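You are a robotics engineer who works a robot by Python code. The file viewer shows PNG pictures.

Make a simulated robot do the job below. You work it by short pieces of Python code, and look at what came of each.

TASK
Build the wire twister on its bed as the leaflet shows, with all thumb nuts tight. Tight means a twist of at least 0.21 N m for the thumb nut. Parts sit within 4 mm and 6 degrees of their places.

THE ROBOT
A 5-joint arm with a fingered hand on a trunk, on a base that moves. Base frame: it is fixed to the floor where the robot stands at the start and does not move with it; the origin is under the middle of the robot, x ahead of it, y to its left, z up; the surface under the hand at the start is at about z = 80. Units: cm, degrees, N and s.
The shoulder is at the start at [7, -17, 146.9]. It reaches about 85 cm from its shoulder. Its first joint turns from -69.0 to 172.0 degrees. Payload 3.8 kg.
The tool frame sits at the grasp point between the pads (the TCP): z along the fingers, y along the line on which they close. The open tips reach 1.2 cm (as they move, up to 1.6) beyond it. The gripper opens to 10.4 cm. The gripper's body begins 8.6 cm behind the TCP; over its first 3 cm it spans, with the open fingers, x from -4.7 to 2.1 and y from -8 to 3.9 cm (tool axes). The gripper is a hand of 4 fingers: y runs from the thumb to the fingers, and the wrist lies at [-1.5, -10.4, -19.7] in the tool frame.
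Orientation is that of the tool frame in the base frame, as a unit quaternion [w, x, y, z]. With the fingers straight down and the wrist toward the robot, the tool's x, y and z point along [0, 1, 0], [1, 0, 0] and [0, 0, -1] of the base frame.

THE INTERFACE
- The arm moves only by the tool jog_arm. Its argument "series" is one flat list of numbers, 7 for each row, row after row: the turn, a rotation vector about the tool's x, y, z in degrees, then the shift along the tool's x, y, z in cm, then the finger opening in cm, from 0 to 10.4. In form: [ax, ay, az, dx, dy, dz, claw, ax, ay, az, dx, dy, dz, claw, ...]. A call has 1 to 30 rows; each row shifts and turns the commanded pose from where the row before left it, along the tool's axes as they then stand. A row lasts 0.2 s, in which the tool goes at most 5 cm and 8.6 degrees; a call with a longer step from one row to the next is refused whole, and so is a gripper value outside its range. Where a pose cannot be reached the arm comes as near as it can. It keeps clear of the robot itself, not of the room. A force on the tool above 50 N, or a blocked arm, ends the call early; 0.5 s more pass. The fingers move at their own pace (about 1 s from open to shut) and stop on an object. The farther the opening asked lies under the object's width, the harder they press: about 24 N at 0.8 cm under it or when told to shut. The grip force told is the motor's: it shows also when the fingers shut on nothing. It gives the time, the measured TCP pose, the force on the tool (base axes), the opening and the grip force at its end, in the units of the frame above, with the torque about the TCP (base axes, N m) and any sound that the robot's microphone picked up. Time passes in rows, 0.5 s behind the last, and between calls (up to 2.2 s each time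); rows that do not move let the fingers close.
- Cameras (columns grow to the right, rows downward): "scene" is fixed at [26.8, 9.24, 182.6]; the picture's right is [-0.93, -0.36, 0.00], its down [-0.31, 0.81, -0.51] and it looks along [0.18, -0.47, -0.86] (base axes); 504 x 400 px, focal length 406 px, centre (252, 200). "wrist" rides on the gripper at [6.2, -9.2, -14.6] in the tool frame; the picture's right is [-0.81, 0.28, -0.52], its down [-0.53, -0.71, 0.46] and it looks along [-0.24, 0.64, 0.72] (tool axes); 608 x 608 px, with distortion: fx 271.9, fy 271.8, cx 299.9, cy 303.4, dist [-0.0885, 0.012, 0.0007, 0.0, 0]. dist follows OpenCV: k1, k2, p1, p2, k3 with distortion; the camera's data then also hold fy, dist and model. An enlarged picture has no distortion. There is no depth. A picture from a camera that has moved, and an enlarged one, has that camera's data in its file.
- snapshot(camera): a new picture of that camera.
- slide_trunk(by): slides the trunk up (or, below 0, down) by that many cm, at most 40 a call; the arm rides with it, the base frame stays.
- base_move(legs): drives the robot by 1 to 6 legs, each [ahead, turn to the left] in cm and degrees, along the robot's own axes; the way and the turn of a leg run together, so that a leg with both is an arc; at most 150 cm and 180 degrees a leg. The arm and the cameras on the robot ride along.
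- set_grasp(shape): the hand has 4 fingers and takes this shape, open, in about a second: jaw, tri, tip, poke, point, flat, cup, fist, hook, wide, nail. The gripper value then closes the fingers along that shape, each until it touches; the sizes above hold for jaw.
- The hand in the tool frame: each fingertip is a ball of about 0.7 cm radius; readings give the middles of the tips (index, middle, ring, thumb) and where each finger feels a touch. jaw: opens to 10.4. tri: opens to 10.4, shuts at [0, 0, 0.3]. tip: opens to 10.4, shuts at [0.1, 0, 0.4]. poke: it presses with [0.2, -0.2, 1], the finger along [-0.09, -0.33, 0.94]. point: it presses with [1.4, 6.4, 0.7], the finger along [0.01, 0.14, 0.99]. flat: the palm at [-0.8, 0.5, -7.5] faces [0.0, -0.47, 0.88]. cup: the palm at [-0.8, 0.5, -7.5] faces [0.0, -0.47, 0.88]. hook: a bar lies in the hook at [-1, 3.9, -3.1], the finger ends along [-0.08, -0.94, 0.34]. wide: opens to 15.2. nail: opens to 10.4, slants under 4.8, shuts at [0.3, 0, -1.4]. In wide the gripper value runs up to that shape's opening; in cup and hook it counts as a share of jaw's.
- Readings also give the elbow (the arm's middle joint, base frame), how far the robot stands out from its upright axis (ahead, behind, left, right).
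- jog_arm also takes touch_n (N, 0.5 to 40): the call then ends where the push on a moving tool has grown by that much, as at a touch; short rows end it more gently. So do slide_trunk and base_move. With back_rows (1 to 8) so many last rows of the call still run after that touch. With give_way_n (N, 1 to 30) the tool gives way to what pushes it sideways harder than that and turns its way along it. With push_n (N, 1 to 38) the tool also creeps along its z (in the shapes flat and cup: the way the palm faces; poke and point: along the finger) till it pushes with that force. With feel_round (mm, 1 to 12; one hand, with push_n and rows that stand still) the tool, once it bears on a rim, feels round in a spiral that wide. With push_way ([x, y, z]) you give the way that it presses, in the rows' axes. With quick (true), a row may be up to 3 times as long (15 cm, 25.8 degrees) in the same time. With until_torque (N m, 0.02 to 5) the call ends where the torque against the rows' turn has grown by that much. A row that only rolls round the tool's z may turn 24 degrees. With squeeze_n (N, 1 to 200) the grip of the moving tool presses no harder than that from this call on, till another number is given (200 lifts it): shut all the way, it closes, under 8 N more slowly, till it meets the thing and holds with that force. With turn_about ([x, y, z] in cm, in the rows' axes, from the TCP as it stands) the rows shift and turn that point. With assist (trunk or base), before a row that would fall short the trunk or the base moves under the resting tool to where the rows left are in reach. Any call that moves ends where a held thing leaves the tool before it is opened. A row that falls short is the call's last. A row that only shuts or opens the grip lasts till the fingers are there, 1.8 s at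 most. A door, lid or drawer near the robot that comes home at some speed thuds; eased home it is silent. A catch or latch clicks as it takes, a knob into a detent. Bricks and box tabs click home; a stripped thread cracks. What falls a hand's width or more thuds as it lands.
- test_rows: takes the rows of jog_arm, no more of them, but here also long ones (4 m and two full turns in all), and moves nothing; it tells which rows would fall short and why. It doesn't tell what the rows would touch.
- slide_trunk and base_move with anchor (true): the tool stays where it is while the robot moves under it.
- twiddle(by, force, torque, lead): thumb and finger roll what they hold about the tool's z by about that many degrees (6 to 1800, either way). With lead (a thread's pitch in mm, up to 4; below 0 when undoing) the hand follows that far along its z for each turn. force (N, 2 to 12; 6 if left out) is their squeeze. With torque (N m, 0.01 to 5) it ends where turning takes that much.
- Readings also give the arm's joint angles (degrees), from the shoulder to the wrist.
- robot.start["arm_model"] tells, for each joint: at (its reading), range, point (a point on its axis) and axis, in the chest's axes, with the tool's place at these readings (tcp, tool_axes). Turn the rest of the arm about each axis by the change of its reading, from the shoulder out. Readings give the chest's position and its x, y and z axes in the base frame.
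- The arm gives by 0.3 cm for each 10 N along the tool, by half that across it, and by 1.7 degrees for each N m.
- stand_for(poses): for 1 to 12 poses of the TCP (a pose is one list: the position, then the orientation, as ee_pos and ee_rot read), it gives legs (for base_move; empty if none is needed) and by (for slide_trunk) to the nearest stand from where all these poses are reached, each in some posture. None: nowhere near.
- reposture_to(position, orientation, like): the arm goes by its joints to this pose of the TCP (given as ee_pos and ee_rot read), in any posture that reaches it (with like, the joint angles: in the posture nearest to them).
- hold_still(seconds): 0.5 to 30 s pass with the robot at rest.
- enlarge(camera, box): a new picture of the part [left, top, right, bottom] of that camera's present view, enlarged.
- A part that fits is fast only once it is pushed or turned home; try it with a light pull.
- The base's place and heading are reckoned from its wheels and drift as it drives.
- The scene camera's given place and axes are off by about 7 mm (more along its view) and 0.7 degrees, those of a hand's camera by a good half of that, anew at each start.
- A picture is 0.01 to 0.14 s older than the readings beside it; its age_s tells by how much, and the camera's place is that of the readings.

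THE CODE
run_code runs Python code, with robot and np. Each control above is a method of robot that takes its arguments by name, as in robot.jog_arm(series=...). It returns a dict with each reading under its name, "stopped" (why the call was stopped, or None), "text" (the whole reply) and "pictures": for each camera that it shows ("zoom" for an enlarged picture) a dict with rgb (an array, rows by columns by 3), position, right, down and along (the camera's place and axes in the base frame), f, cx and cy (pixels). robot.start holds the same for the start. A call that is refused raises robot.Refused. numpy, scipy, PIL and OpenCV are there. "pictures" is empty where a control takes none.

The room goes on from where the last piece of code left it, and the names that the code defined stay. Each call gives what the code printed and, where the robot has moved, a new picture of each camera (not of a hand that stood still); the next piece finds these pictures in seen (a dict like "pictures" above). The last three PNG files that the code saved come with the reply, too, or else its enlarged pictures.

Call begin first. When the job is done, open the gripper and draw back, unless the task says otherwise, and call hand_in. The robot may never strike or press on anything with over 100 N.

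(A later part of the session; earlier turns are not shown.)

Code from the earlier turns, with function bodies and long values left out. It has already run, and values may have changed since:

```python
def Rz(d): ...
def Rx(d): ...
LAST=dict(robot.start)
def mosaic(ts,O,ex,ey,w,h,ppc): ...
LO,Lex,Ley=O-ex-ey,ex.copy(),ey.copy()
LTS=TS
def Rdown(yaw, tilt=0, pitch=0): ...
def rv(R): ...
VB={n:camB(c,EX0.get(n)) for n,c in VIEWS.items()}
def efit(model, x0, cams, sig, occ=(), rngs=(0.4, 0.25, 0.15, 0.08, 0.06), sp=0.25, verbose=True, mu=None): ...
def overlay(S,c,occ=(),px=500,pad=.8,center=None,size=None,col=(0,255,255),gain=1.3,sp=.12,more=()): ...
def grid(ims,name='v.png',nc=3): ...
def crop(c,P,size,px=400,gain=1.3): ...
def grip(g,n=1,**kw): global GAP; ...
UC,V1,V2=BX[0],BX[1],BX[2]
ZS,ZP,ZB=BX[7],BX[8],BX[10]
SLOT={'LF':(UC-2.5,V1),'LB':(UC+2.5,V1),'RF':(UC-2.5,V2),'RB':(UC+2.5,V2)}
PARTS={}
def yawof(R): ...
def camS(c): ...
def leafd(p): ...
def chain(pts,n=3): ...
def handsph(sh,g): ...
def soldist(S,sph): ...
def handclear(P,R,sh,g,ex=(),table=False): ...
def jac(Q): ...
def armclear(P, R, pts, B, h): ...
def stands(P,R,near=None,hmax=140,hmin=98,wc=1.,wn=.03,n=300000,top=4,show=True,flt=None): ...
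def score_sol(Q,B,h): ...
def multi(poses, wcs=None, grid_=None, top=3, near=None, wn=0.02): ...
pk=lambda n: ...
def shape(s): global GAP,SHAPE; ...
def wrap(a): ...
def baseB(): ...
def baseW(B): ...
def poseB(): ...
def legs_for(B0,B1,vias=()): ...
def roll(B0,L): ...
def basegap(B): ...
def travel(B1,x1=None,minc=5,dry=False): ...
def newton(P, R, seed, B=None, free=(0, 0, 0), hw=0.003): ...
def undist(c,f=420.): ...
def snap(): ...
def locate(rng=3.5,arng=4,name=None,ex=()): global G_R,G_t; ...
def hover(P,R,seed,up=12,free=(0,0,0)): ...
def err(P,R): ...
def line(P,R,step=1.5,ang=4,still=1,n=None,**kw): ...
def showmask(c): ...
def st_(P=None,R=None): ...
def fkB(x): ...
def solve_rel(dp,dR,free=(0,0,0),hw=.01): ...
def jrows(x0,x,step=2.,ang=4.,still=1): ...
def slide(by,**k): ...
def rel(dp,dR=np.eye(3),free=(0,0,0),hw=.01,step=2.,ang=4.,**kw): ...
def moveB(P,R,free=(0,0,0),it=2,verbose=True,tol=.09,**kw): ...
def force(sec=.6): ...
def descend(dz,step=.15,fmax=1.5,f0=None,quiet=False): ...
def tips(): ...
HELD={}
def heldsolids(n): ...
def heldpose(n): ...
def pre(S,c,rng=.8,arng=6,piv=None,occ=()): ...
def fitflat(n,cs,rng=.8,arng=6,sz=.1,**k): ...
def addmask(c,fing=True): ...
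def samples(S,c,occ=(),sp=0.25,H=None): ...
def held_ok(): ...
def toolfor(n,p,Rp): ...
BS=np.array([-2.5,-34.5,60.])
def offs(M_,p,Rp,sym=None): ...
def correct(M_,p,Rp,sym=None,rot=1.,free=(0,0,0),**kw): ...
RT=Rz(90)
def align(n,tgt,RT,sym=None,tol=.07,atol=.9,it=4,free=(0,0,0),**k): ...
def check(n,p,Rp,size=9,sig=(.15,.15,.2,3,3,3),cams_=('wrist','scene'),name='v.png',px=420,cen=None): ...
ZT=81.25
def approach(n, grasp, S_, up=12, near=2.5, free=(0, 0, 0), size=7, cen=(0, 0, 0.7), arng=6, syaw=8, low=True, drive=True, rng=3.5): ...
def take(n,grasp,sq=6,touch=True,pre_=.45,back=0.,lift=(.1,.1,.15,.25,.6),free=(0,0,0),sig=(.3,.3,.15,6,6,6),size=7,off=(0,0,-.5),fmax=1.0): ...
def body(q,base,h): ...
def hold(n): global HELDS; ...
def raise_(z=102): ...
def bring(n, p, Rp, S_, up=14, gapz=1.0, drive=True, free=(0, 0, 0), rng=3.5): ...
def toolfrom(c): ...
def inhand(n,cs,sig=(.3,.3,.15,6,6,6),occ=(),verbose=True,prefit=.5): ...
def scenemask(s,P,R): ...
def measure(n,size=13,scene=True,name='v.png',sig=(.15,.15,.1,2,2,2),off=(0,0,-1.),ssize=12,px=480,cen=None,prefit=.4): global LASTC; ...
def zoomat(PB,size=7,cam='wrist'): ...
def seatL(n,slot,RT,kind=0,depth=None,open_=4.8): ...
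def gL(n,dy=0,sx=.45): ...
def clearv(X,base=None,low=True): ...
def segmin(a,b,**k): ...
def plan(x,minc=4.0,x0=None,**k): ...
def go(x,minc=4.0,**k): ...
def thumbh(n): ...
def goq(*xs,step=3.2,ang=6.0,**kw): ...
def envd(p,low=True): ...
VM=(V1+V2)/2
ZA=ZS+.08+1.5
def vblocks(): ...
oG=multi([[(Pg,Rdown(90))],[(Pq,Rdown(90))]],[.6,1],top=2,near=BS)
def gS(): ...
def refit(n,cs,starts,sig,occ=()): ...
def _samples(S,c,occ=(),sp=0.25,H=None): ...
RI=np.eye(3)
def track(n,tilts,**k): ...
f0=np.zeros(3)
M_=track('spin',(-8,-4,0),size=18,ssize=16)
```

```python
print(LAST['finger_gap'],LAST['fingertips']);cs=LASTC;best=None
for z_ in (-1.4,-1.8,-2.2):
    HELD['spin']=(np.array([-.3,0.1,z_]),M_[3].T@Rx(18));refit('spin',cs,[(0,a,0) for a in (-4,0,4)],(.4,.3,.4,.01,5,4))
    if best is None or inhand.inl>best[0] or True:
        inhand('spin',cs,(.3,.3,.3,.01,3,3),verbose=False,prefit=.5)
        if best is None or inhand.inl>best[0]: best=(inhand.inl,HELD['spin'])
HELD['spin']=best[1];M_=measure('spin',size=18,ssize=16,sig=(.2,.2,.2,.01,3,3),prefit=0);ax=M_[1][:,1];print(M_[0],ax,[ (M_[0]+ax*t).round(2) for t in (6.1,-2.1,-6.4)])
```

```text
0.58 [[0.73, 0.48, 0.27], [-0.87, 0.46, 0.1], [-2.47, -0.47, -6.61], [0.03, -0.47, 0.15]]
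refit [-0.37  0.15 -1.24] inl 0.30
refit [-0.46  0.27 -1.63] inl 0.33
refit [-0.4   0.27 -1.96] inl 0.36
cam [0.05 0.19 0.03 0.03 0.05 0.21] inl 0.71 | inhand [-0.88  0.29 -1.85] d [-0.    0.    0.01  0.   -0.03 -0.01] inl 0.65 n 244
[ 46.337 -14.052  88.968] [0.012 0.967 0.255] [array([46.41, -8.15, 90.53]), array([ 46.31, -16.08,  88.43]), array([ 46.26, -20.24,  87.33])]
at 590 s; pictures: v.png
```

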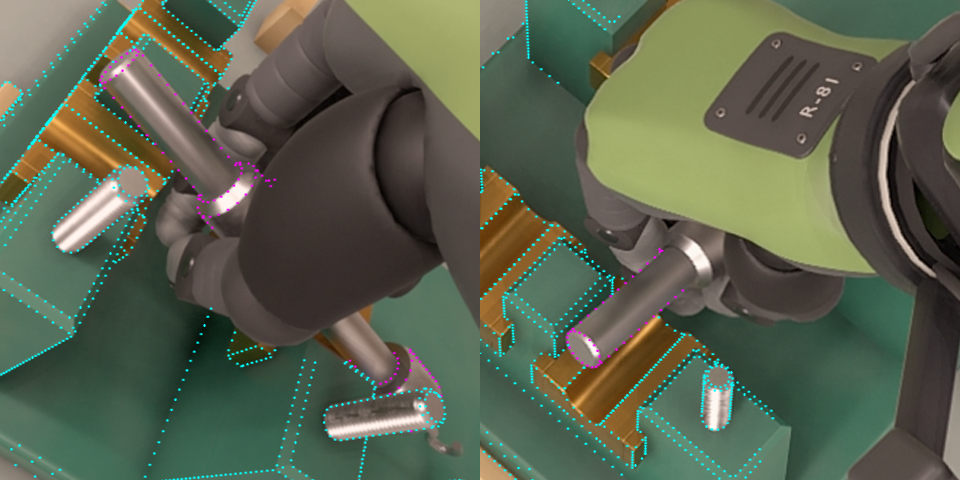

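```python
slide(.3);rel([-.2,.4,0]);print(force(),tips())
M_=measure('spin',size=18,ssize=16,sig=(.3,.2,.2,.01,3,3),prefit=.5,name=None);print(M_[0],M_[1][:,1])
for g_ in (.9,1.3,1.7,2.1,2.5,3.0,3.8):
    grip(g_,3);print(g_,LAST['finger_gap'],force(.5),tips()[1:])
hold(None);slide(7);y,_=check('spin',[UC-2.5,VM,ZA],np.eye(3),size=17,sig=(.2,.5,.3,4,.01,2),cen=[UC-2.5,VM-1,ZA],px=500)
```

```text
[-1.063 -2.121 -0.73 ] ['fingertips: [[0.79, 0.42, 0.14], [-0.86, 0.33, 0.07], [-2.47, -0.47, -6.61], [-0.15, -0.5, 0.12]]', 'touch: [[0.86, 1.11, -1.91], -, -, [-0.23, -0.97, -1.88]]']
cam [ 0.   -0.01  0.13 -0.01  0.08  0.12] inl 0.64 | inhand [-0.95  0.22 -1.93] d [-0.06 -0.07 -0.08 -0.    1.08 -1.97] inl 0.65 n 238
[ 45.968 -13.703  89.403] [-0.02   0.962  0.273]
0.9 0.87 [ 0.005 -1.612 -1.34 ] ['touch: [[1.44, 1.25, -0.26], [-0.99, 0.75, -0.55], -, [-0.18, -0.74, -1.26]]']
1.3 1.28 [-0.683 -2.239 -0.74 ] ['touch: [[1.49, 1.39, -0.31], [-0.97, 0.7, -0.37], -, [-0.25, -0.84, -0.98]]']
1.7 1.65 [ 2.221 -3.702 -0.67 ] ['touch: [[1.54, 2.15, -0.32], [-0.84, 1.16, 0.17], -, [-0.08, -1.01, -0.09]]']
2.1 2.16 [ 1.324 -0.518 -0.54 ] ['touch: [[1.49, 2.33, -0.31], [-0.86, 1.21, 0.2], -, -]']
2.5 2.53 [ 0.388 -0.707 -0.64 ] ['touch: [[1.55, 2.14, -0.22], -, -, -]']
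3.0 3.19 [ 0.645 -1.164  0.18 ] ['touch: [[1.46, 2.23, 0.29], -, -, -]']
3.8 3.87 [-1.477 -0.995  1.18 ] ['touch: [[1.33, 3.5, -0.24], -, -, -]']
spin off its place by [-0.04 -0.07  0.06 -0.16  0.    0.24] inl 0.44 n 835
at 607 s; pictures: scene, wrist, v.png
```

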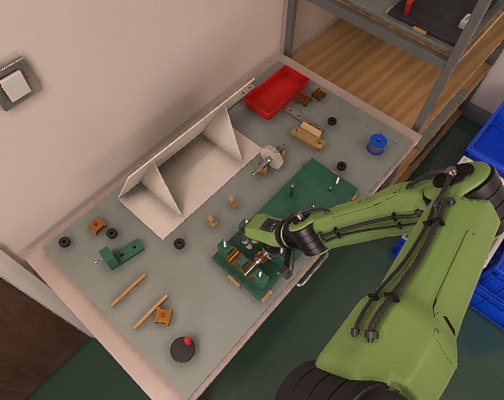

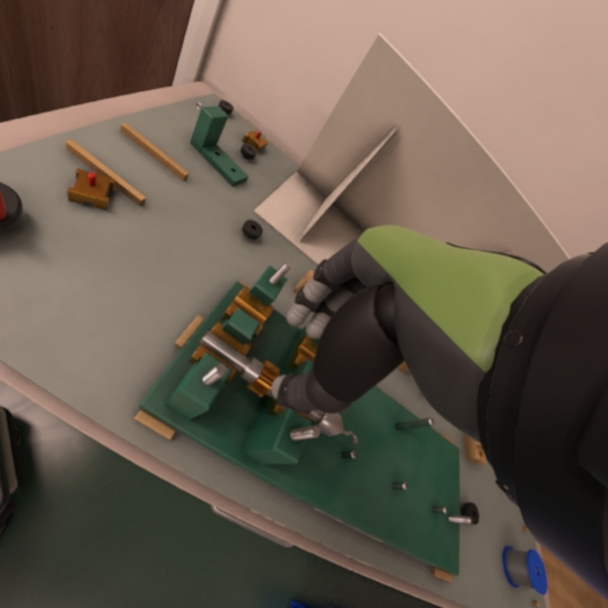

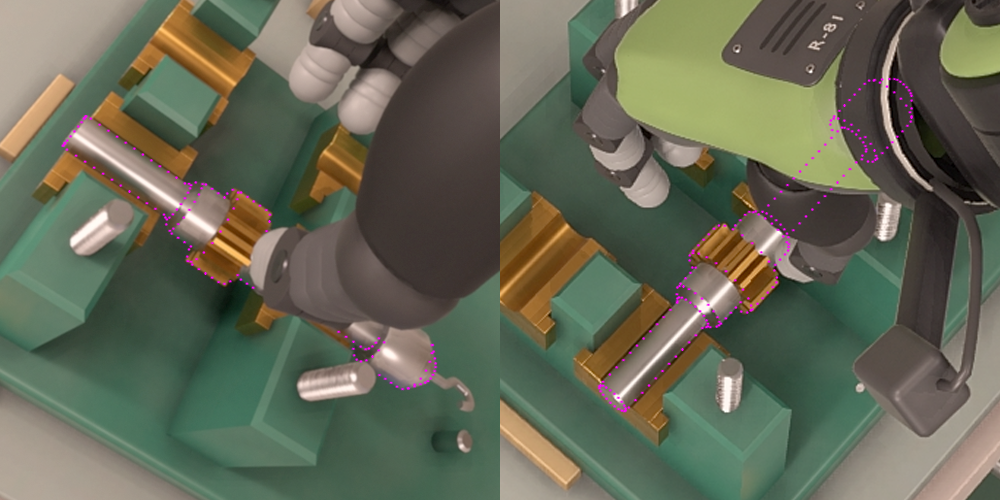

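```python
PARTS['spin']['p']=np.array([UC-2.5,VM-.05,ZA+.03])
def gG():
    a=PARTS['gear'];return a['p']+[0,0,3.05],Rdown(90+yawof(a['R']))
grip(3.0,3);approach('gear',gG,dict(B=oG[0]['B'],x=oG[0]['xs'][0]),up=12,near=3.2,size=18,cen=(0,1,0),arng=0,syaw=1)
```

```text
legs [[0.0, 76.7], [-72.6, 0.0], [0.0, -16.7]] carry 0 (6.2, 'head') gap 2.8
base [  0.622 -44.534  67.431] 
ik [-56.4  84.9  69.5  33.9  66.4 134.5] err 0.0 [-0.  0. -0.]
locate d [ 0.267 -1.456 -0.022 -0.062 -0.014 -0.477] score 0.67/0.42 inl 0.26 n 2743 base [  0.583 -43.721  67.924]
gear [ 65.05  -40.385  85.737   0.108] inl 0.61 n 452
hand clearance [('leaf', 4.87), ('tray', 15.6), ('wall', 25.64)]
ik [-56.6  83.7  68.3  34.9  65.5 134.9] [ 0. -0.  0.] (4.9, 'leaf')
moveB x [-56.6  83.9  67.8  35.3  65.7 137.9] err [-0.265  0.072  0.117] [0.112 0.022 0.012] F [0.4, -0.3, -0.7]
gear [ 65.185 -40.353  85.776   0.014] inl 0.65 n 340
at 626 s; pictures: scene, wrist, v.png
```

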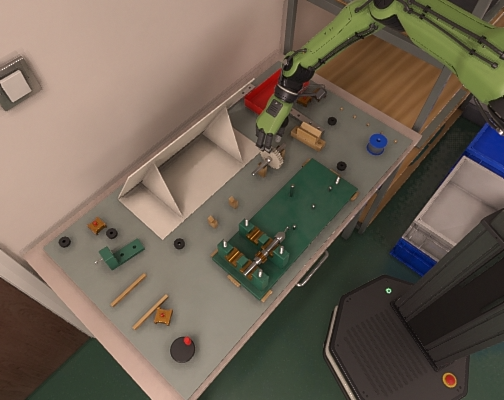

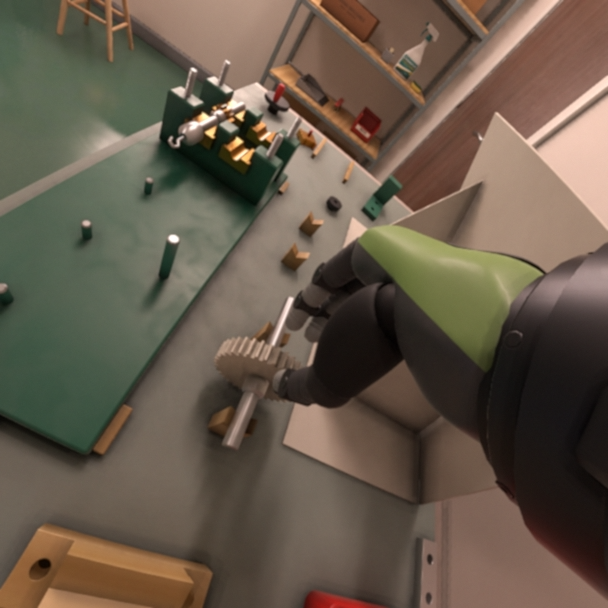

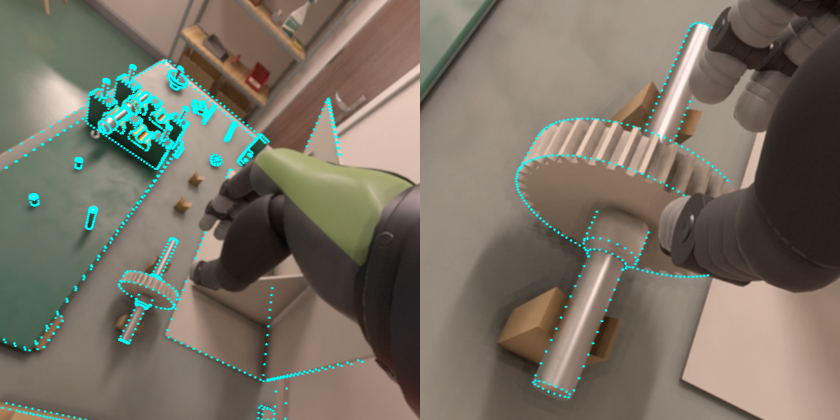

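```python
take('gear',gG,sq=10,touch=False,lift=(.1,.1,.2,.3,.6),size=18,off=(0,1,-3),sig=(.3,.3,.2,6,.01,4));print(LAST['torque'],thumbh('gear'),heldpose('gear')[1][:,1])
```

```text
91.41:(0.3 -0.4 0.1) 91.00:(-0.6 -0.1 -0.2) 90.34:(-0.8 -0.1 0.6) 89.84:(-0.3 -0.5 -0.7) 89.45:(-0.4 -0.3 -0.1) 88.78:(-0.2 -0.5 -0.2) 88.78:(-0.3 -0.3 -0.4)
closed 1.02 10.1 ['fingertips: [[0.76, 1.07, 0.41], [-0.94, 1.12, 0.39], [-2.45, -0.65, -6.44], [0.08, -1.37, 0.28]]', 'touch: [[0.85, 0.59, 0.4], [-0.94, 0.63, 0.28], -, [-0.01, -0.81, 0.25]]'] [-1.344 -0.039 -0.05 ]
lifted 0.86 [-0.334 -0.319 -2.44 ] ['fingertips: [[0.76, 1.07, 0.41], [-0.93, 1.09, 0.38], [-2.5, -0.36, -6.61], [0.15, -1.3, 0.3]]', 'touch: [[0.73, 0.6, 0.36], [-0.96, 0.61, 0.39], -, [0.22, -0.88, 0.27]]']
inhand [-0.05 -0.18  3.04] d [ 0.16 -0.13  0.03  1.03  0.    0.25] inl 0.61 n 394
tilt [-1.162  0.09  -0.109]
[0.03, 0.03, 0.0] [array([-0.8 ,  1.18,  2.67]), array([0.89, 1.21, 2.69]), array([-0.18, -1.19,  2.72])] [ 0.002  1.    -0.02 ]
at 644 s; pictures: scene, wrist, v.png
```

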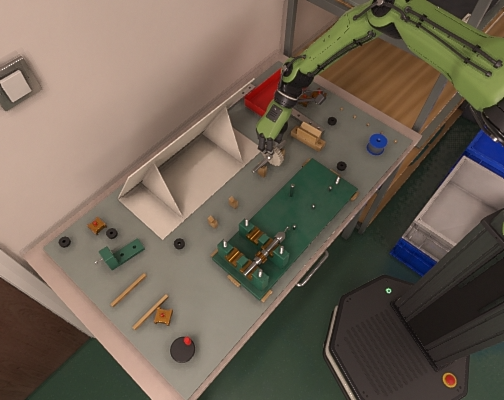

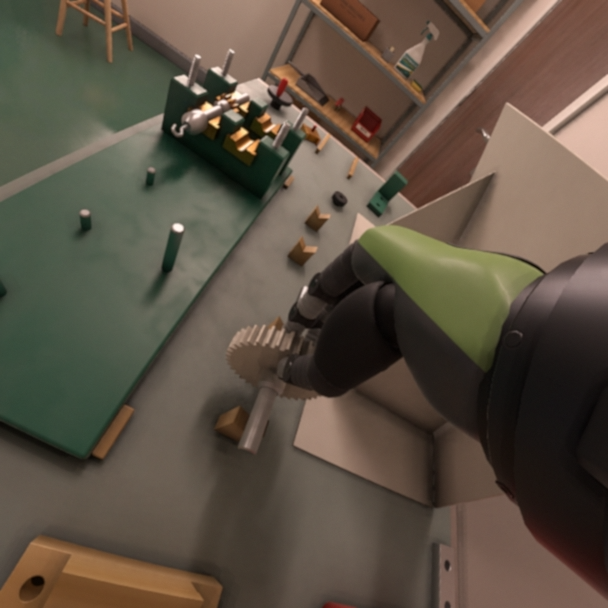

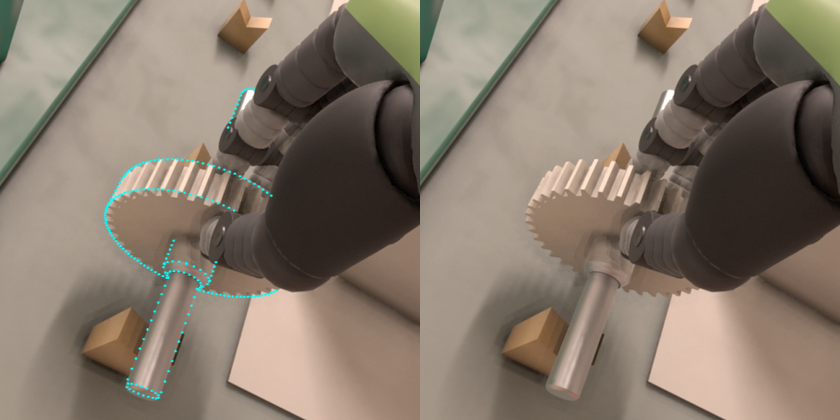

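```python
def align(n,tgt,RT,sym=None,tol=.07,atol=.9,it=4,free=(0,0,0),mininl=.42,**k):
    for i in range(it):
        M_=measure(n,**k);dp=tgt-M_[0]
        d=np.degrees(rv(RT@M_[1].T)) if sym is None else np.degrees(np.cross(M_[1][:,sym],RT[:,sym]))
        if inhand.inl<mininl: print('POOR FIT');offs(M_,tgt,RT,sym);return M_
        if (np.linalg.norm(dp[:2])<tol and np.linalg.norm(d)<atol) or i==it-1:
            offs(M_,tgt,RT,sym);return M_
        correct(M_,tgt,RT,sym,rot=1. if np.linalg.norm(d)>atol*.7 else 0.,free=free)
hold('gear');raise_(103);tgt=np.array([UC+2.5,VM,ZA+3.0])
Pt,Rt=toolfor('gear',tgt,RI);x,y=hover(Pt,Rt,oG[0]['xs'][1],up=9);go(y);held_ok();locate(rng=1)
kw=dict(size=20,ssize=18,sig=(.2,.2,.2,3,.01,3),off=(0,1,0))
M_=measure('gear',**kw)
if inhand.inl>.42:
    correct(M_,tgt+[0,0,3],RI,1);slide(-3);M_=align('gear',tgt,RI,sym=1,tol=.08,atol=.8,**kw)
```

```text
raised to [ 65.1 -40.3 103.1]
ik [-46.3 118.4 109.5  -3.7 101.6 126.3] err 0.0 [-0.  0. -0.]
gap 0.75 ['touch: [[0.84, 0.58, 0.42], [-0.83, 0.52, 0.27], -, [0.15, -0.75, 0.3]]']
locate d [ 0.038 -0.003 -0.03  -0.035  0.014  0.011] score 0.63/0.40 inl 0.27 n 1593 base [  0.367 -43.551  67.913]
cam [-0.13  0.07 -0.02 -0.18 -0.05  0.03] inl 0.53 | inhand [-0.08 -0.13  3.17] d [-0.03  0.05  0.13 -0.12  0.   -0.22] inl 0.57 n 769
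   part at [ 51.093 -13.457  99.599] need dp [-0.009 -0.026 -5.961] drot [-0.405  0.     0.053]
cam [-0.17  0.17 -0.06 -0.16 -0.02 -0.01] inl 0.63 | inhand [-0.05 -0.15  3.18] d [ 0.04 -0.03  0.01  0.8   0.   -1.35] inl 0.57 n 765
   part at [ 51.008 -13.419  90.633] need dp [ 0.076 -0.063  0.005] drot [ 0.739  0.    -1.35 ]
cam [-0.09  0.08  0.03 -0.02 -0.04 -0.13] inl 0.64 | inhand [-0.05 -0.15  3.2 ] d [-0.    0.    0.01  0.    0.    0.02] inl 0.55 n 769
   part at [ 51.074 -13.662  90.634] need dp [0.009 0.179 0.003] drot [ 0.076  0.    -0.28 ]
cam [-0.19  0.07 -0.01 -0.11 -0.03 -0.07] inl 0.64 | inhand [-0.05 -0.16  3.19] d [ 0.   -0.01 -0.01  0.08  0.   -0.02] inl 0.57 n 771
   part at [ 51.17  -13.436  90.534] need dp [-0.086 -0.046  0.104] drot [ 0.086  0.    -0.351]
cam [-0.23  0.14  0.   -0.08 -0.04 -0.08] inl 0.63 | inhand [-0.04 -0.15  3.2 ] d [ 0.01  0.    0.01  0.04 -0.   -0.04] inl 0.58 n 771
   part at [ 50.971 -13.446  90.703] need dp [ 0.112 -0.036 -0.065] drot [ 0.136  0.    -0.399]
at 658 s; pictures: scene, wrist, v.png
```

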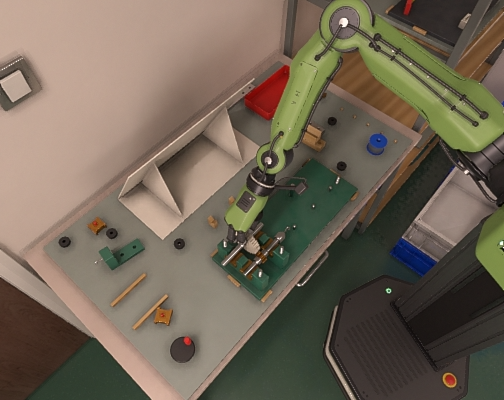

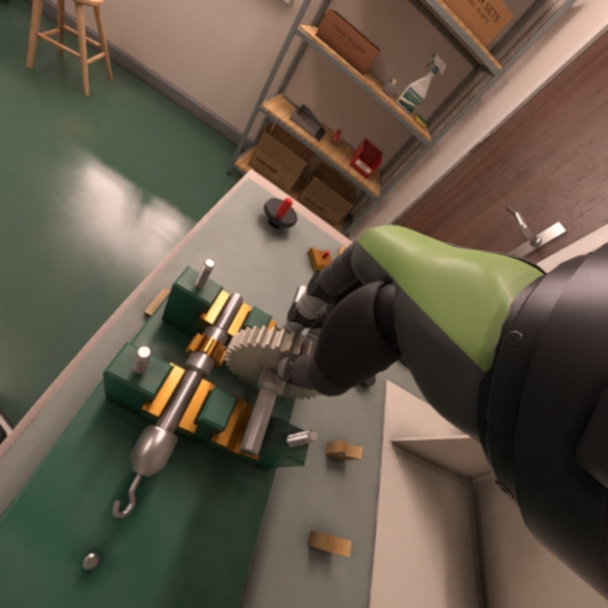

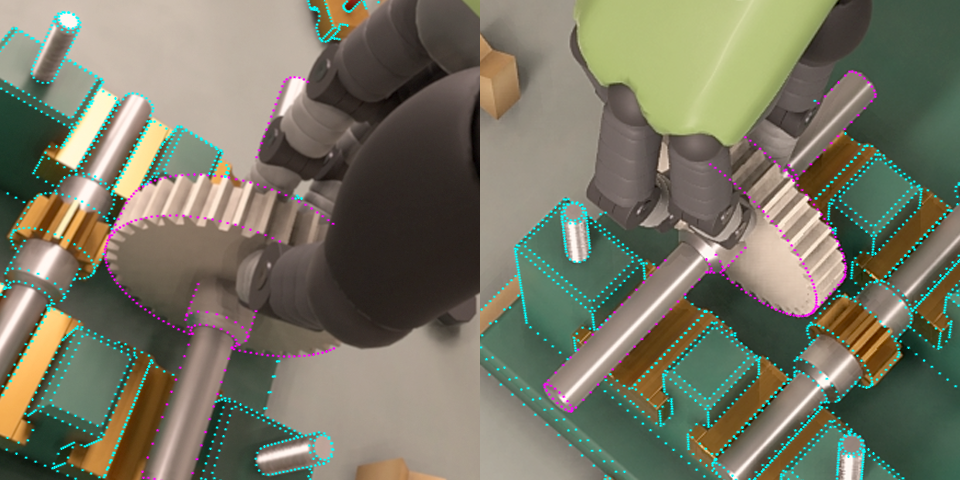

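```python
rel([.1,0,0]);f0=force(1.5);print(f0);d,f=descend(3.2,.2,3.2,f0);print(tips())
M_=measure('gear',**kw);offs(M_,[UC+2.5,VM,ZA],RI,1)
```

```text
[-0.025 -0.097 -2.52 ]
93.68:(-0.2 0.3 0.0) 93.74:(0.3 0.3 0.2) 93.12:(0.3 0.4 0.3) 93.17:(-0.0 -0.1 0.1) 92.92:(0.2 -0.1 0.1) 92.69:(0.1 -0.6 0.0) 92.69:(0.4 -0.0 -0.3) 92.35:(-0.1 0.0 0.0) 92.08:(0.1 0.1 0.2) 91.99:(0.4 0.3 0.2) 91.63:(-0.1 0.1 0.4) 91.56:(0.2 0.4 0.4) 91.33:(0.3 0.2 -0.2) 91.14:(0.0 0.2 -0.0) 91.08:(-0.1 -0.2 0.6) 90.66:(-0.2 0.1 3.6)
['fingertips: [[0.76, 0.95, 0.39], [-0.82, 1.12, 0.31], [-2.5, -0.36, -6.61], [-0.06, -1.27, 0.32]]', 'touch: [[0.73, 0.52, 0.42], [-0.84, 0.6, 0.28], -, [0.01, -0.8, 0.34]]']
cam [-0.14  0.13 -0.09 -0.14 -0.05 -0.05] inl 0.66 | inhand [-0.07 -0.17  3.1 ] d [-0.03 -0.02 -0.1   0.02 -0.    0.32] inl 0.51 n 669
   part at [ 51.134 -13.484  87.646] need dp [-0.05   0.002 -0.008] drot [ 0.102  0.    -0.05 ]
at 679 s; pictures: scene, wrist, v.png
```

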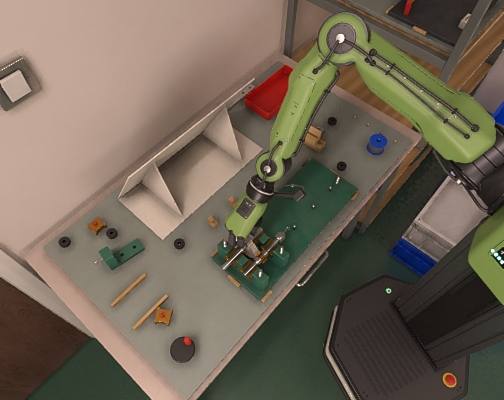

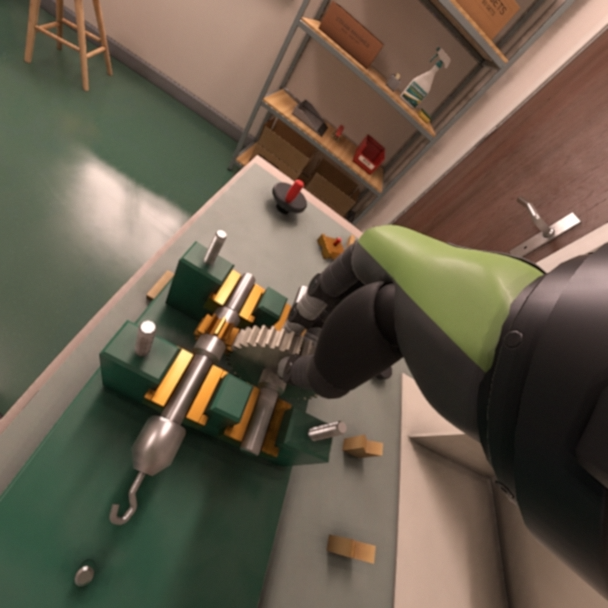

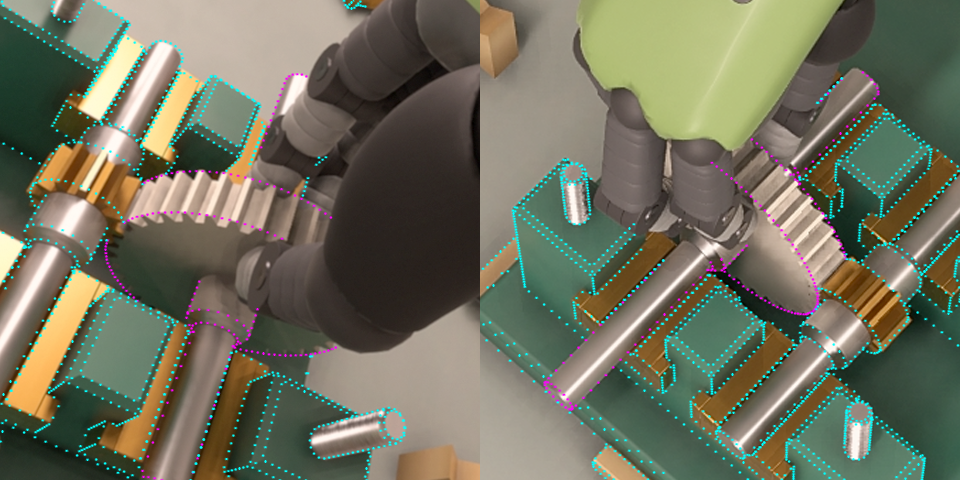

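```python
grip(2.8,4);hold(None);slide(8)
y,i1=check('gear',[UC+2.5,VM,ZA],RI,size=18,sig=(.2,.3,.3,3,.01,2),cen=[UC+2,VM,ZA],px=420,name=None)
for n,sl in (('L1','LB'),('L2','LF'),('L3','RB'),('L4','RF')): check(n,[*SLOT[sl],ZS+.07],RT,name=None,cams_=('wrist',))
hk=np.array([UC-2.5,VM-10.3,ZA]);c=zoomat(hk,6);s=zoomat(hk,6,'scene')
i2=[crop(c,hk,5,280),crop(s,hk,5,280),crop(VB['a5'],[64.1,-28.8,84.06],5,280),crop(VB['a6'],[64.1,-28.8,84.06],5,280),crop(VB['a2'],[64.1,-28.8,84.06],5,280),mosaic(LTS,LO+Lex*865/40+Ley*295/40,Lex,Ley,1.75,1.75,160)]
grid(i1,'v.png');grid(i2,'w.png',6)
```

```text
gear off its place by [ 0.04  0.04  0.03 -0.16 -0.   -0.01] inl 0.44 n 1047
L1 off its place by [ 0.04  0.03  0.05 -0.03  0.37  0.04] inl 0.86 n 303
L2 off its place by [-0.06  0.03  0.01 -1.32  0.21 -0.03] inl 0.94 n 272
L3 off its place by [ 0.04  0.02  0.08 -0.64  0.42 -0.03] inl 0.87 n 373
L4 off its place by [-0.05 -0.04 -0.01 -1.07 -0.23 -0.15] inl 0.96 n 262
at 682 s; pictures: scene, wrist, v.png, w.png
```

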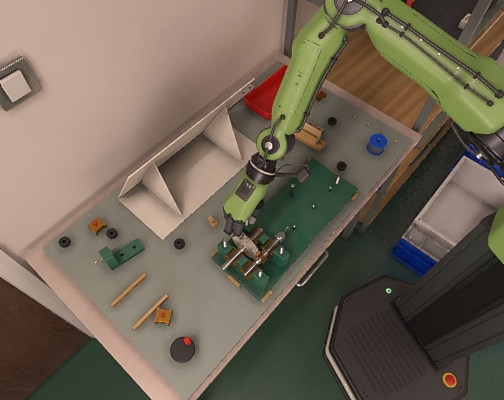

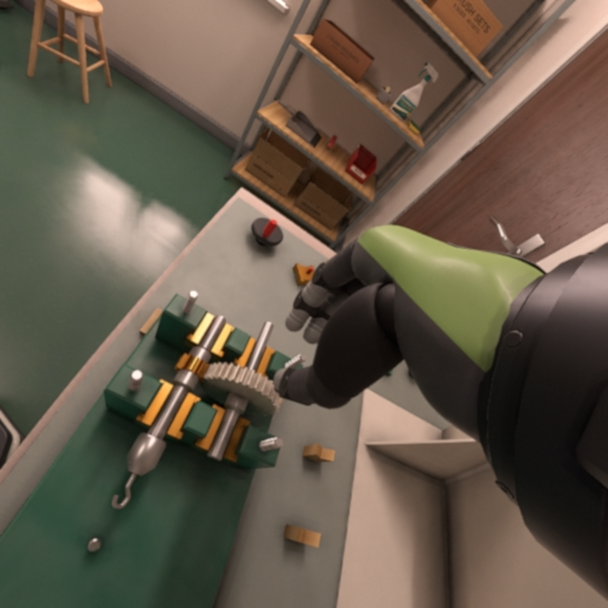

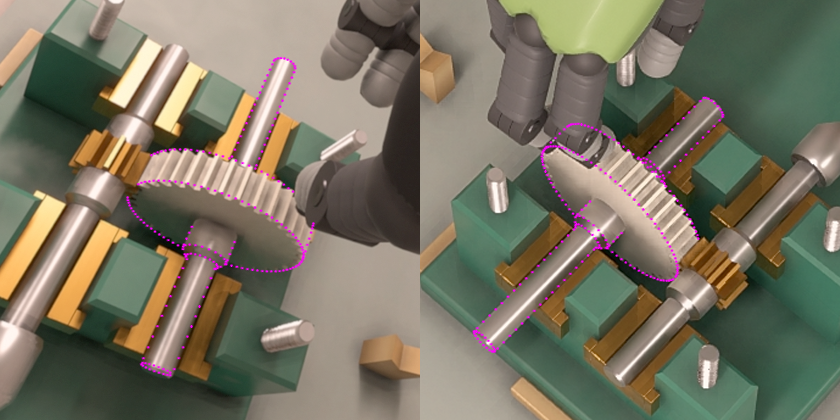

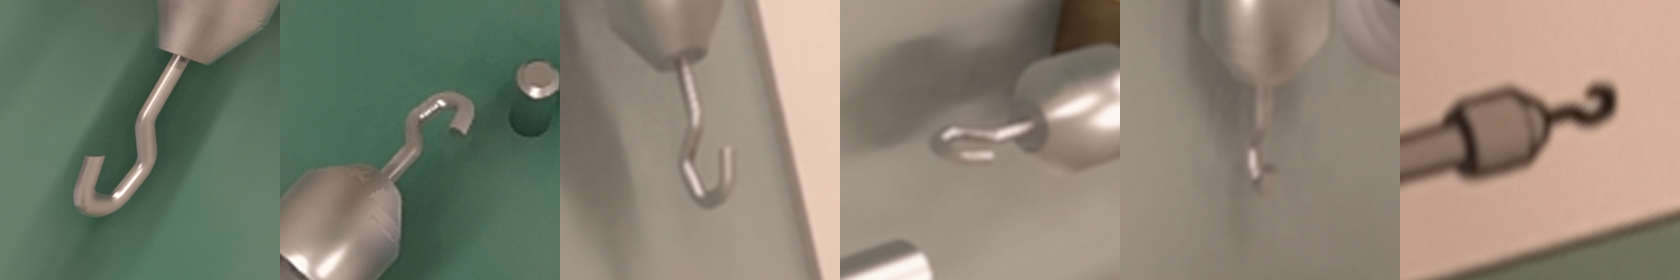

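```python
PARTS['gear']['p']=np.array([UC+2.52,VM+.02,ZA+.02]);ZC=ZS+.08+1.5
shape('tip');grip(2.2,3)
def gU(n,dl=0):
    return lambda:(PARTS[n]['p']*[1,1,0]+[0,0,ZT+1.5+1.33],Rdown(yawof(PARTS[n]['R'])+dl))
for sl in SLOT:
    print(sl,[(y,handclear(np.array([*SLOT[sl],ZC+1.5+1.33]),Rdown(y),'tip',1.8)[0]) for y in (30,45,60,75,90,105,120)])
for n in ('U1','U2','U3','U4'):
    for dl in (-45,-25,0,25):
        P,R=gU(n,dl)();s=stands(P,R,near=BS,wc=.3,wn=.03,top=1,hmax=138,show=False,n=200000)
        print(n,dl,handclear(P,R,'tip',2.2,[n])[:2],(s[0]['B'].round(0),s[0]['x'].round(0),round(s[0]['sc'],1)) if s else None)
```

```text
LF [(30, ('bed', 0.2)), (45, ('bed', 0.29)), (60, ('bed', 0.54)), (75, ('spin', 0.8)), (90, ('spin', 0.77)), (105, ('spin', 0.8)), (120, ('bed', 0.53))]
LB [(30, ('bed', 0.2)), (45, ('bed', 0.28)), (60, ('gear', 0.49)), (75, ('gear', 0.28)), (90, ('gear', 0.2)), (105, ('gear', 0.28)), (120, ('gear', 0.49))]
RF [(30, ('bed', 0.2)), (45, ('bed', 0.29)), (60, ('bed', 0.54)), (75, ('spin', 0.82)), (90, ('spin', 0.79)), (105, ('bed', 0.82)), (120, ('bed', 0.53))]
RB [(30, ('bed', 0.2)), (45, ('bed', 0.28)), (60, ('gear', 0.44)), (75, ('gear', 0.25)), (90, ('gear', 0.22)), (105, ('gear', 0.35)), (120, ('bed', 0.54))]
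U1 -45 [('stat', 1.14), ('crank', 3.75)] (array([ -6., -34.,  95.]), array([ 24.,  41.,  42., -71.,  88., 135.]), np.float64(2.3))
U1 -25 [('stat', 1.14), ('crank', 3.76)] (array([ -8., -33.,  91.]), array([ 26.,  39.,  34., -51.,  68., 138.]), np.float64(2.3))
U1 0 [('stat', 1.32), ('crank', 4.48)] (array([  3., -46.,  96.]), array([ 30.,  33.,  36., -45.,  51., 138.]), np.float64(2.9))
U1 25 [('stat', 1.74), ('crank', 5.62)] (array([-13., -18., 111.]), array([-46.,  58.,  35.,  21., 100., 137.]), np.float64(3.0))
U2 -45 [('leaf', -0.38), ('N4', 1.78)] (array([  7., -11., 111.]), array([120., 108.,  35., -90., -51.,  98.]), np.float64(112.2))
U2 -25 [('leaf', 0.71), ('N4', 2.28)] (array([10., -6., 59.]), array([-51., 116.,  61.,  34., 111., 110.]), np.float64(113.8))
U2 0 [('leaf', -2.0), ('N4', 3.04)] (array([ 55.,  56., -17.]), array([-56., 136.,  79.,  68.,  40., 111.]), np.float64(13.0))
U2 25 [('wall', 0.37), ('leaf', 1.89)] None
U3 -45 [('tray', 0.85), ('U4', 1.71)] (array([  7., -51.,  67.]), array([-49.,  62.,  43.,  37.,  74., 136.]), np.float64(7.3))
U3 -25 [('tray', 1.31), ('U4', 1.4)] (array([  6., -45.,  28.]), array([-47., 119.,  62.,  57.,  84., 106.]), np.float64(108.9))
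U3 0 [('U4', 1.37), ('tray', 1.85)] (array([  6., -50.,  37.]), array([-52., 116.,  52.,  74.,  66., 108.]), np.float64(110.3))
U3 25 [('tray', 0.83), ('U4', 1.85)] (array([  8., -50.,  37.]), array([-59., 122.,  45.,  90.,  47., 106.]), np.float64(11.1))
U4 -45 [('U3', 1.97), ('tray', 2.45)] (array([  0., -43.,  31.]), array([ 26.,  39.,  34., -51.,  68., 138.]), np.float64(2.3))
U4 -25 [('tray', 1.88), ('U3', 2.58)] (array([ -2., -49.,  27.]), array([ 31.,  31.,  37., -45.,  47., 137.]), np.float64(3.1))
U4 0 [('tray', 1.61), ('U3', 3.07)] (array([  6., -35.,  59.]), array([-49.,  58.,  34.,  16., 111., 137.]), np.float64(4.5))
U4 25 [('tray', 1.86), ('U3', 2.33)] (array([  6., -40.,  61.]), array([-45.,  58.,  29.,  33.,  91., 136.]), np.float64(107.5))
at 685 s; pictures: scene, wrist
```

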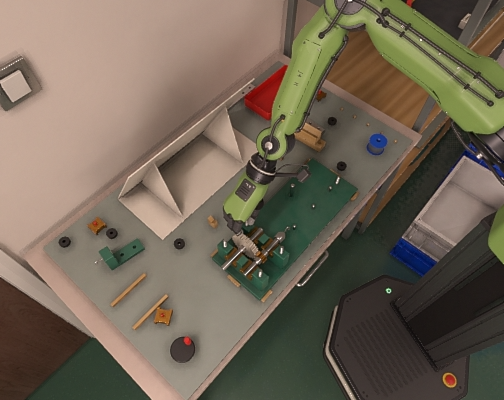

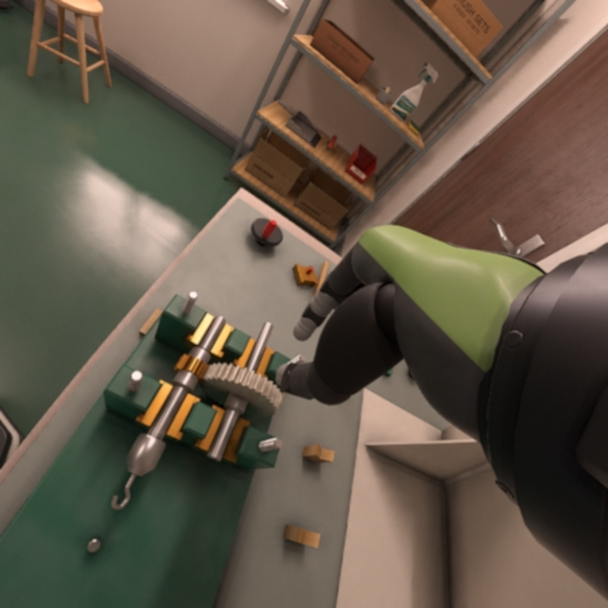

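```python
g=gU('U1',0);P,R=g();s=stands(P,R,near=baseB(),wc=.3,wn=.03,top=2,hmax=138)
approach('U1',g,s[0],up=12,near=2.0,cen=(0,0,1.2))
```

```text
B [  2. -45.  93.] x [ 31.  32.  36. -45.  48. 137.] cl 9.0 dh 1.4 dr 1.6 dq 8.2 sc 2.6
  B [  7. -21.  79.] x [-10.  31.  97. -64.  58. 137.] cl 8.0 dh 1.6 dr 2.0 dq 6.3 sc 3.2
legs [[0.0, 74.8], [-1.5, 0.0], [0.0, -50.0]] carry 0 (20.6, 'head') gap 11.4
base [  1.8   -44.664  92.538] 
ik [ 31.1  31.7  37.7 -46.5  48.4 136.9] err 0.0 [ 0.  0. -0.]
locate d [ 0.242 -0.213  0.03   0.002  0.052 -0.337] score 0.71/0.41 inl 0.46 n 605 base [  1.712 -44.785  92.893]
U1 [55.001 12.239 81.185 32.78 ] inl 0.84 n 330
hand clearance [('stat', 1.34), ('crank', 4.37), ('leaf', 18.55)]
ik [ 31.3  31.9  36.7 -45.8  48.6 137.1] [ 0.  0. -0.] (9.3, 'bench')
moveB x [ 30.3  31.9  38.5 -46.6  48.9 139.1] err [ 0.056  0.045 -0.02 ] [-0.075  0.144 -0.206] F [0.4, 0.3, 0.8]
U1 [55.205 12.269 81.229 32.764] inl 0.78 n 281
at 709 s; pictures: scene, wrist, v.png
```

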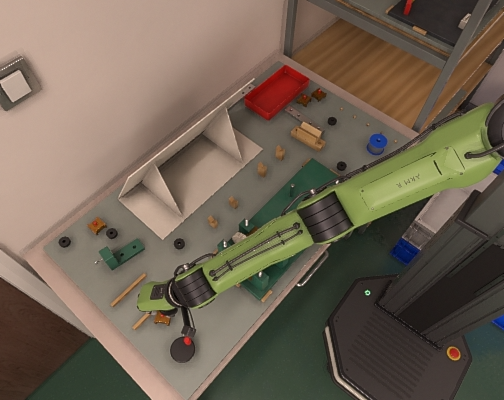

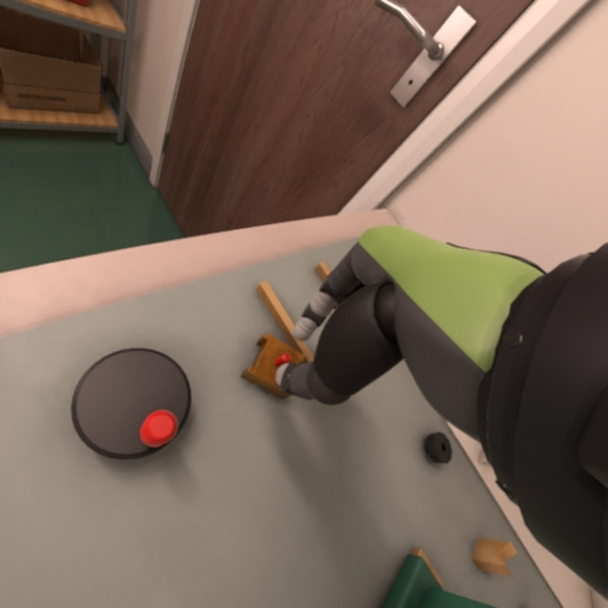

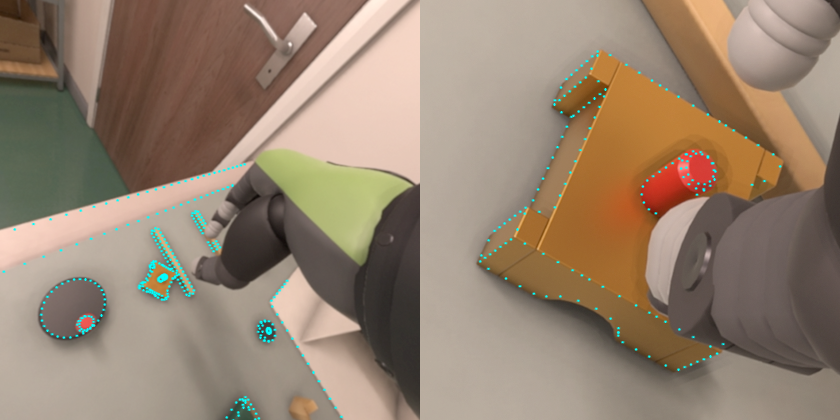

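```python
def center(n,want=(0.05,0),loc=(0,0,0),tol=.07,it=4,size=6,cen=(0,0,1.2),free=(0,0,0),syaw=8,toly=.12):
    for i in range(it):
        c=zoomat(PARTS[n]['p']+cen,size);fitflat(n,[c],rng=.3,arng=0,verbose=False,syaw=syaw);P,R=poseB();a=PARTS[n];t=R.T@(a['p']+a['R']@loc-P)
        d=a['p']+a['R']@loc-(P+R@np.r_[want,t[2]]);print('in tool',t.round(2),'inl %.2f'%efit.inl)
        if (abs(t[0]-want[0])<tol and abs(t[1]-want[1])<toly) or i==it-1: break
        rel([d[0],d[1],0],free=free)
    return t
def take2(n,sq=6,down=.9,back=.1,fmax=1.0,lift=(.1,.1,.15,.25,.6),size=7,off=(0,0,-1.5),sig=(.3,.3,.15,6,6,6),z=None):
    f0=force(1)
    if down: descend(down,.1,fmax,f0);print(tips())
    if back: slide(back)
    grip(0.,1,squeeze_n=sq);r=grip(0.,3);print('closed',r['finger_gap'],r['grip_force'],tips(),force()-f0)
    Pn,Rn=poseB();a=PARTS[n];HELD[n]=(Rn.T@(np.r_[a['p'][:2],ZT if z is None else z]-Pn),Rn.T@a['R'])
    for s in lift: slide(s)
    f=force(2)-f0;print('lifted',LAST['finger_gap'],f,tips())
    a['on']=False;Pn,Rn=poseB();c=zoomat(Pn+off,size);S=inhand(n,[c],sig=sig);print('tilt',np.degrees(rv(heldpose(n)[1]@a['R'].T)));grid([overlay(S,c,px=420,sp=.2,center=Pn+off,size=size),crop(c,Pn+off,size,420)])
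slide(g()[0][2]+.35-poseB()[0][2]);center('U1');take2('U1')
```

```text
in tool [-0.06  0.12  3.15] inl 0.83
in tool [0.08 0.06 3.06] inl 0.82
84.29:(0.2 -0.1 0.1) 84.14:(0.1 -0.4 -0.4) 83.99:(0.5 -0.4 -0.1) 83.97:(0.0 -0.0 -0.3) 83.80:(-0.0 0.1 0.6) 83.78:(0.1 0.4 0.9) 83.76:(-0.0 -0.6 4.4)
['fingertips: [[-0.02, 1.62, 0.39], [-0.76, -0.41, -5.06], [-2.51, -0.74, -5.94], [-0.04, -1.82, 0.3]]', 'touch: [[0.04, 1.75, 0.97], -, -, [-0.01, -1.8, 0.99]]']
closed 2.1 6.1 ['fingertips: [[0.03, 1.72, 0.39], [-0.76, -0.32, -5.87], [-2.61, -0.51, -6.47], [0.06, -1.72, 0.25]]', 'touch: [[-0.41, 1.72, 1.1], -, -, [-0.4, -1.91, 1.12]]'] [ 0.457 -0.504  2.83 ]
lifted 0.37 [0.032 0.002 1.02 ] ['fingertips: [[0.22, 0.62, 0.32], [-0.9, -0.41, -5.28], [-2.52, -0.65, -6.18], [0.18, -0.61, 0.24]]', 'touch: [[-0.03, 0.3, 0.65], -, -, -]']
inhand [ 0.26 -0.41  2.6 ] d [ 0.29 -0.55  0.07 -0.24 -0.13 -5.35] inl 0.62 n 268
tilt [ 0.014 -0.634  5.184]
at 729 s; pictures: scene, wrist, v.png
```

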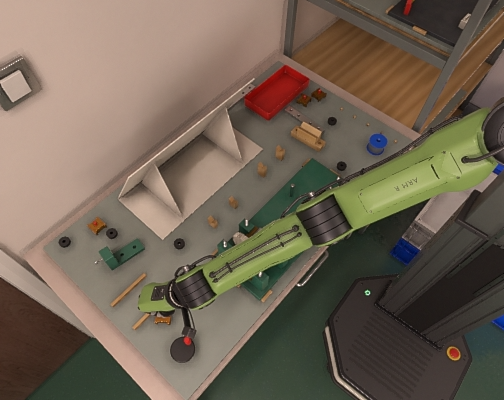

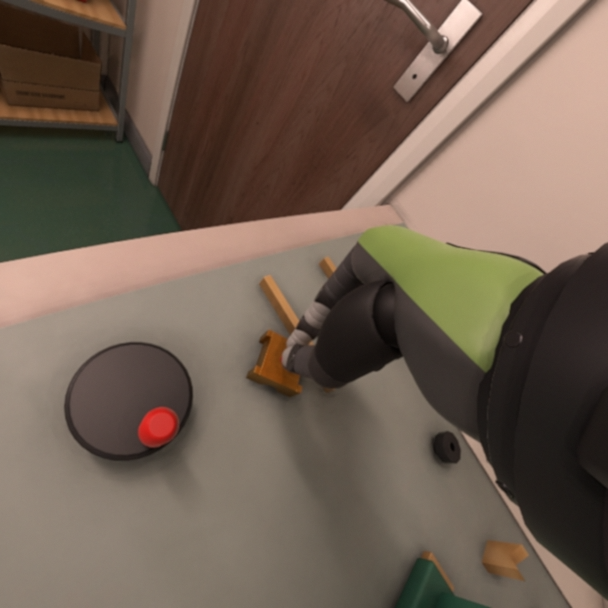

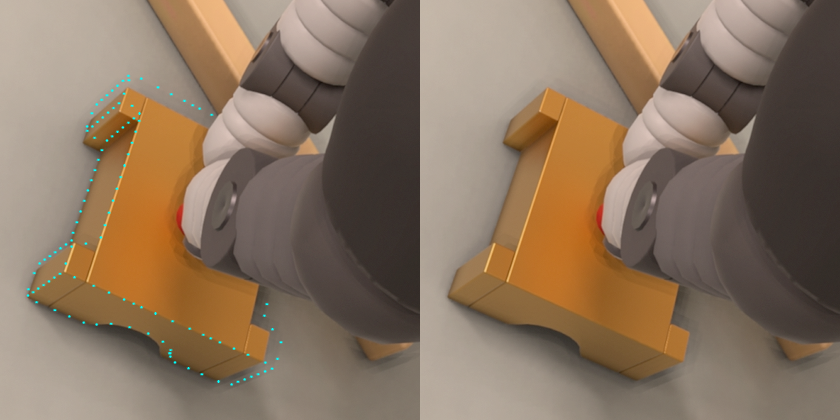

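```python
PARTS['U1']['on']=True;grip(1.6,4);slide(.3)
c=zoomat(PARTS['U1']['p']+[0,0,1.2],7);fitflat('U1',[c],rng=.8,arng=8);P,R=g();moveB(P+[0,0,1.1],R,it=1);center('U1');slide(-.7);center('U1',it=2)
f0=force(1);descend(.8,.08,1.0,f0);print(tips());take2('U1',down=0,back=.14)
```

```text
U1 [55.202 12.135 81.284 37.817] inl 0.82 n 275
moveB x [ 38.4  30.6  17.8 -30.9  41.3 141.2] err [-0.036  0.123  0.06 ] [0.14  0.081 0.176] F [0.2, -0.3, 0.5]
in tool [ 0.06 -0.07  3.87] inl 0.84
in tool [0.11 0.   3.16] inl 0.78
84.47:(0.1 0.6 0.4) 84.37:(-0.0 -0.1 0.1) 84.22:(-0.2 0.5 0.5) 84.02:(0.1 -0.2 -0.4) 84.28:(0.3 -0.1 0.0) 84.24:(-0.2 0.3 1.3)
['fingertips: [[0.09, 1.46, 0.42], [-0.89, -0.43, -4.71], [-2.5, -0.72, -5.47], [0.01, -1.64, 0.34]]', 'touch: [[0.31, 1.72, 1.33], -, -, -]']
closed 0.26 5.7 ['fingertips: [[0.09, 0.7, 0.38], [-0.86, -0.28, -5.79], [-2.54, -0.53, -6.48], [-0.02, -1.01, 0.25]]', 'touch: [[0.03, 0.38, 0.37], -, -, [-0.09, -0.41, 0.4]]'] [-0.182  0.152 -1.76 ]
lifted 0.3 [-0.1  -0.02 -3.05] ['fingertips: [[0.12, 0.79, 0.38], [-0.88, -0.21, -5.78], [-2.47, -0.46, -6.48], [0.12, -1.02, 0.26]]', 'touch: [[0.02, 0.26, 0.42], -, -, [-0.06, -0.4, 0.31]]']
inhand [ 0.02 -0.14  2.88] d [ 0.02 -0.23  0.01  3.16  0.99  0.09] inl 0.87 n 277
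tilt [-1.203  2.886 -0.262]
at 752 s; pictures: scene, wrist, v.png
```

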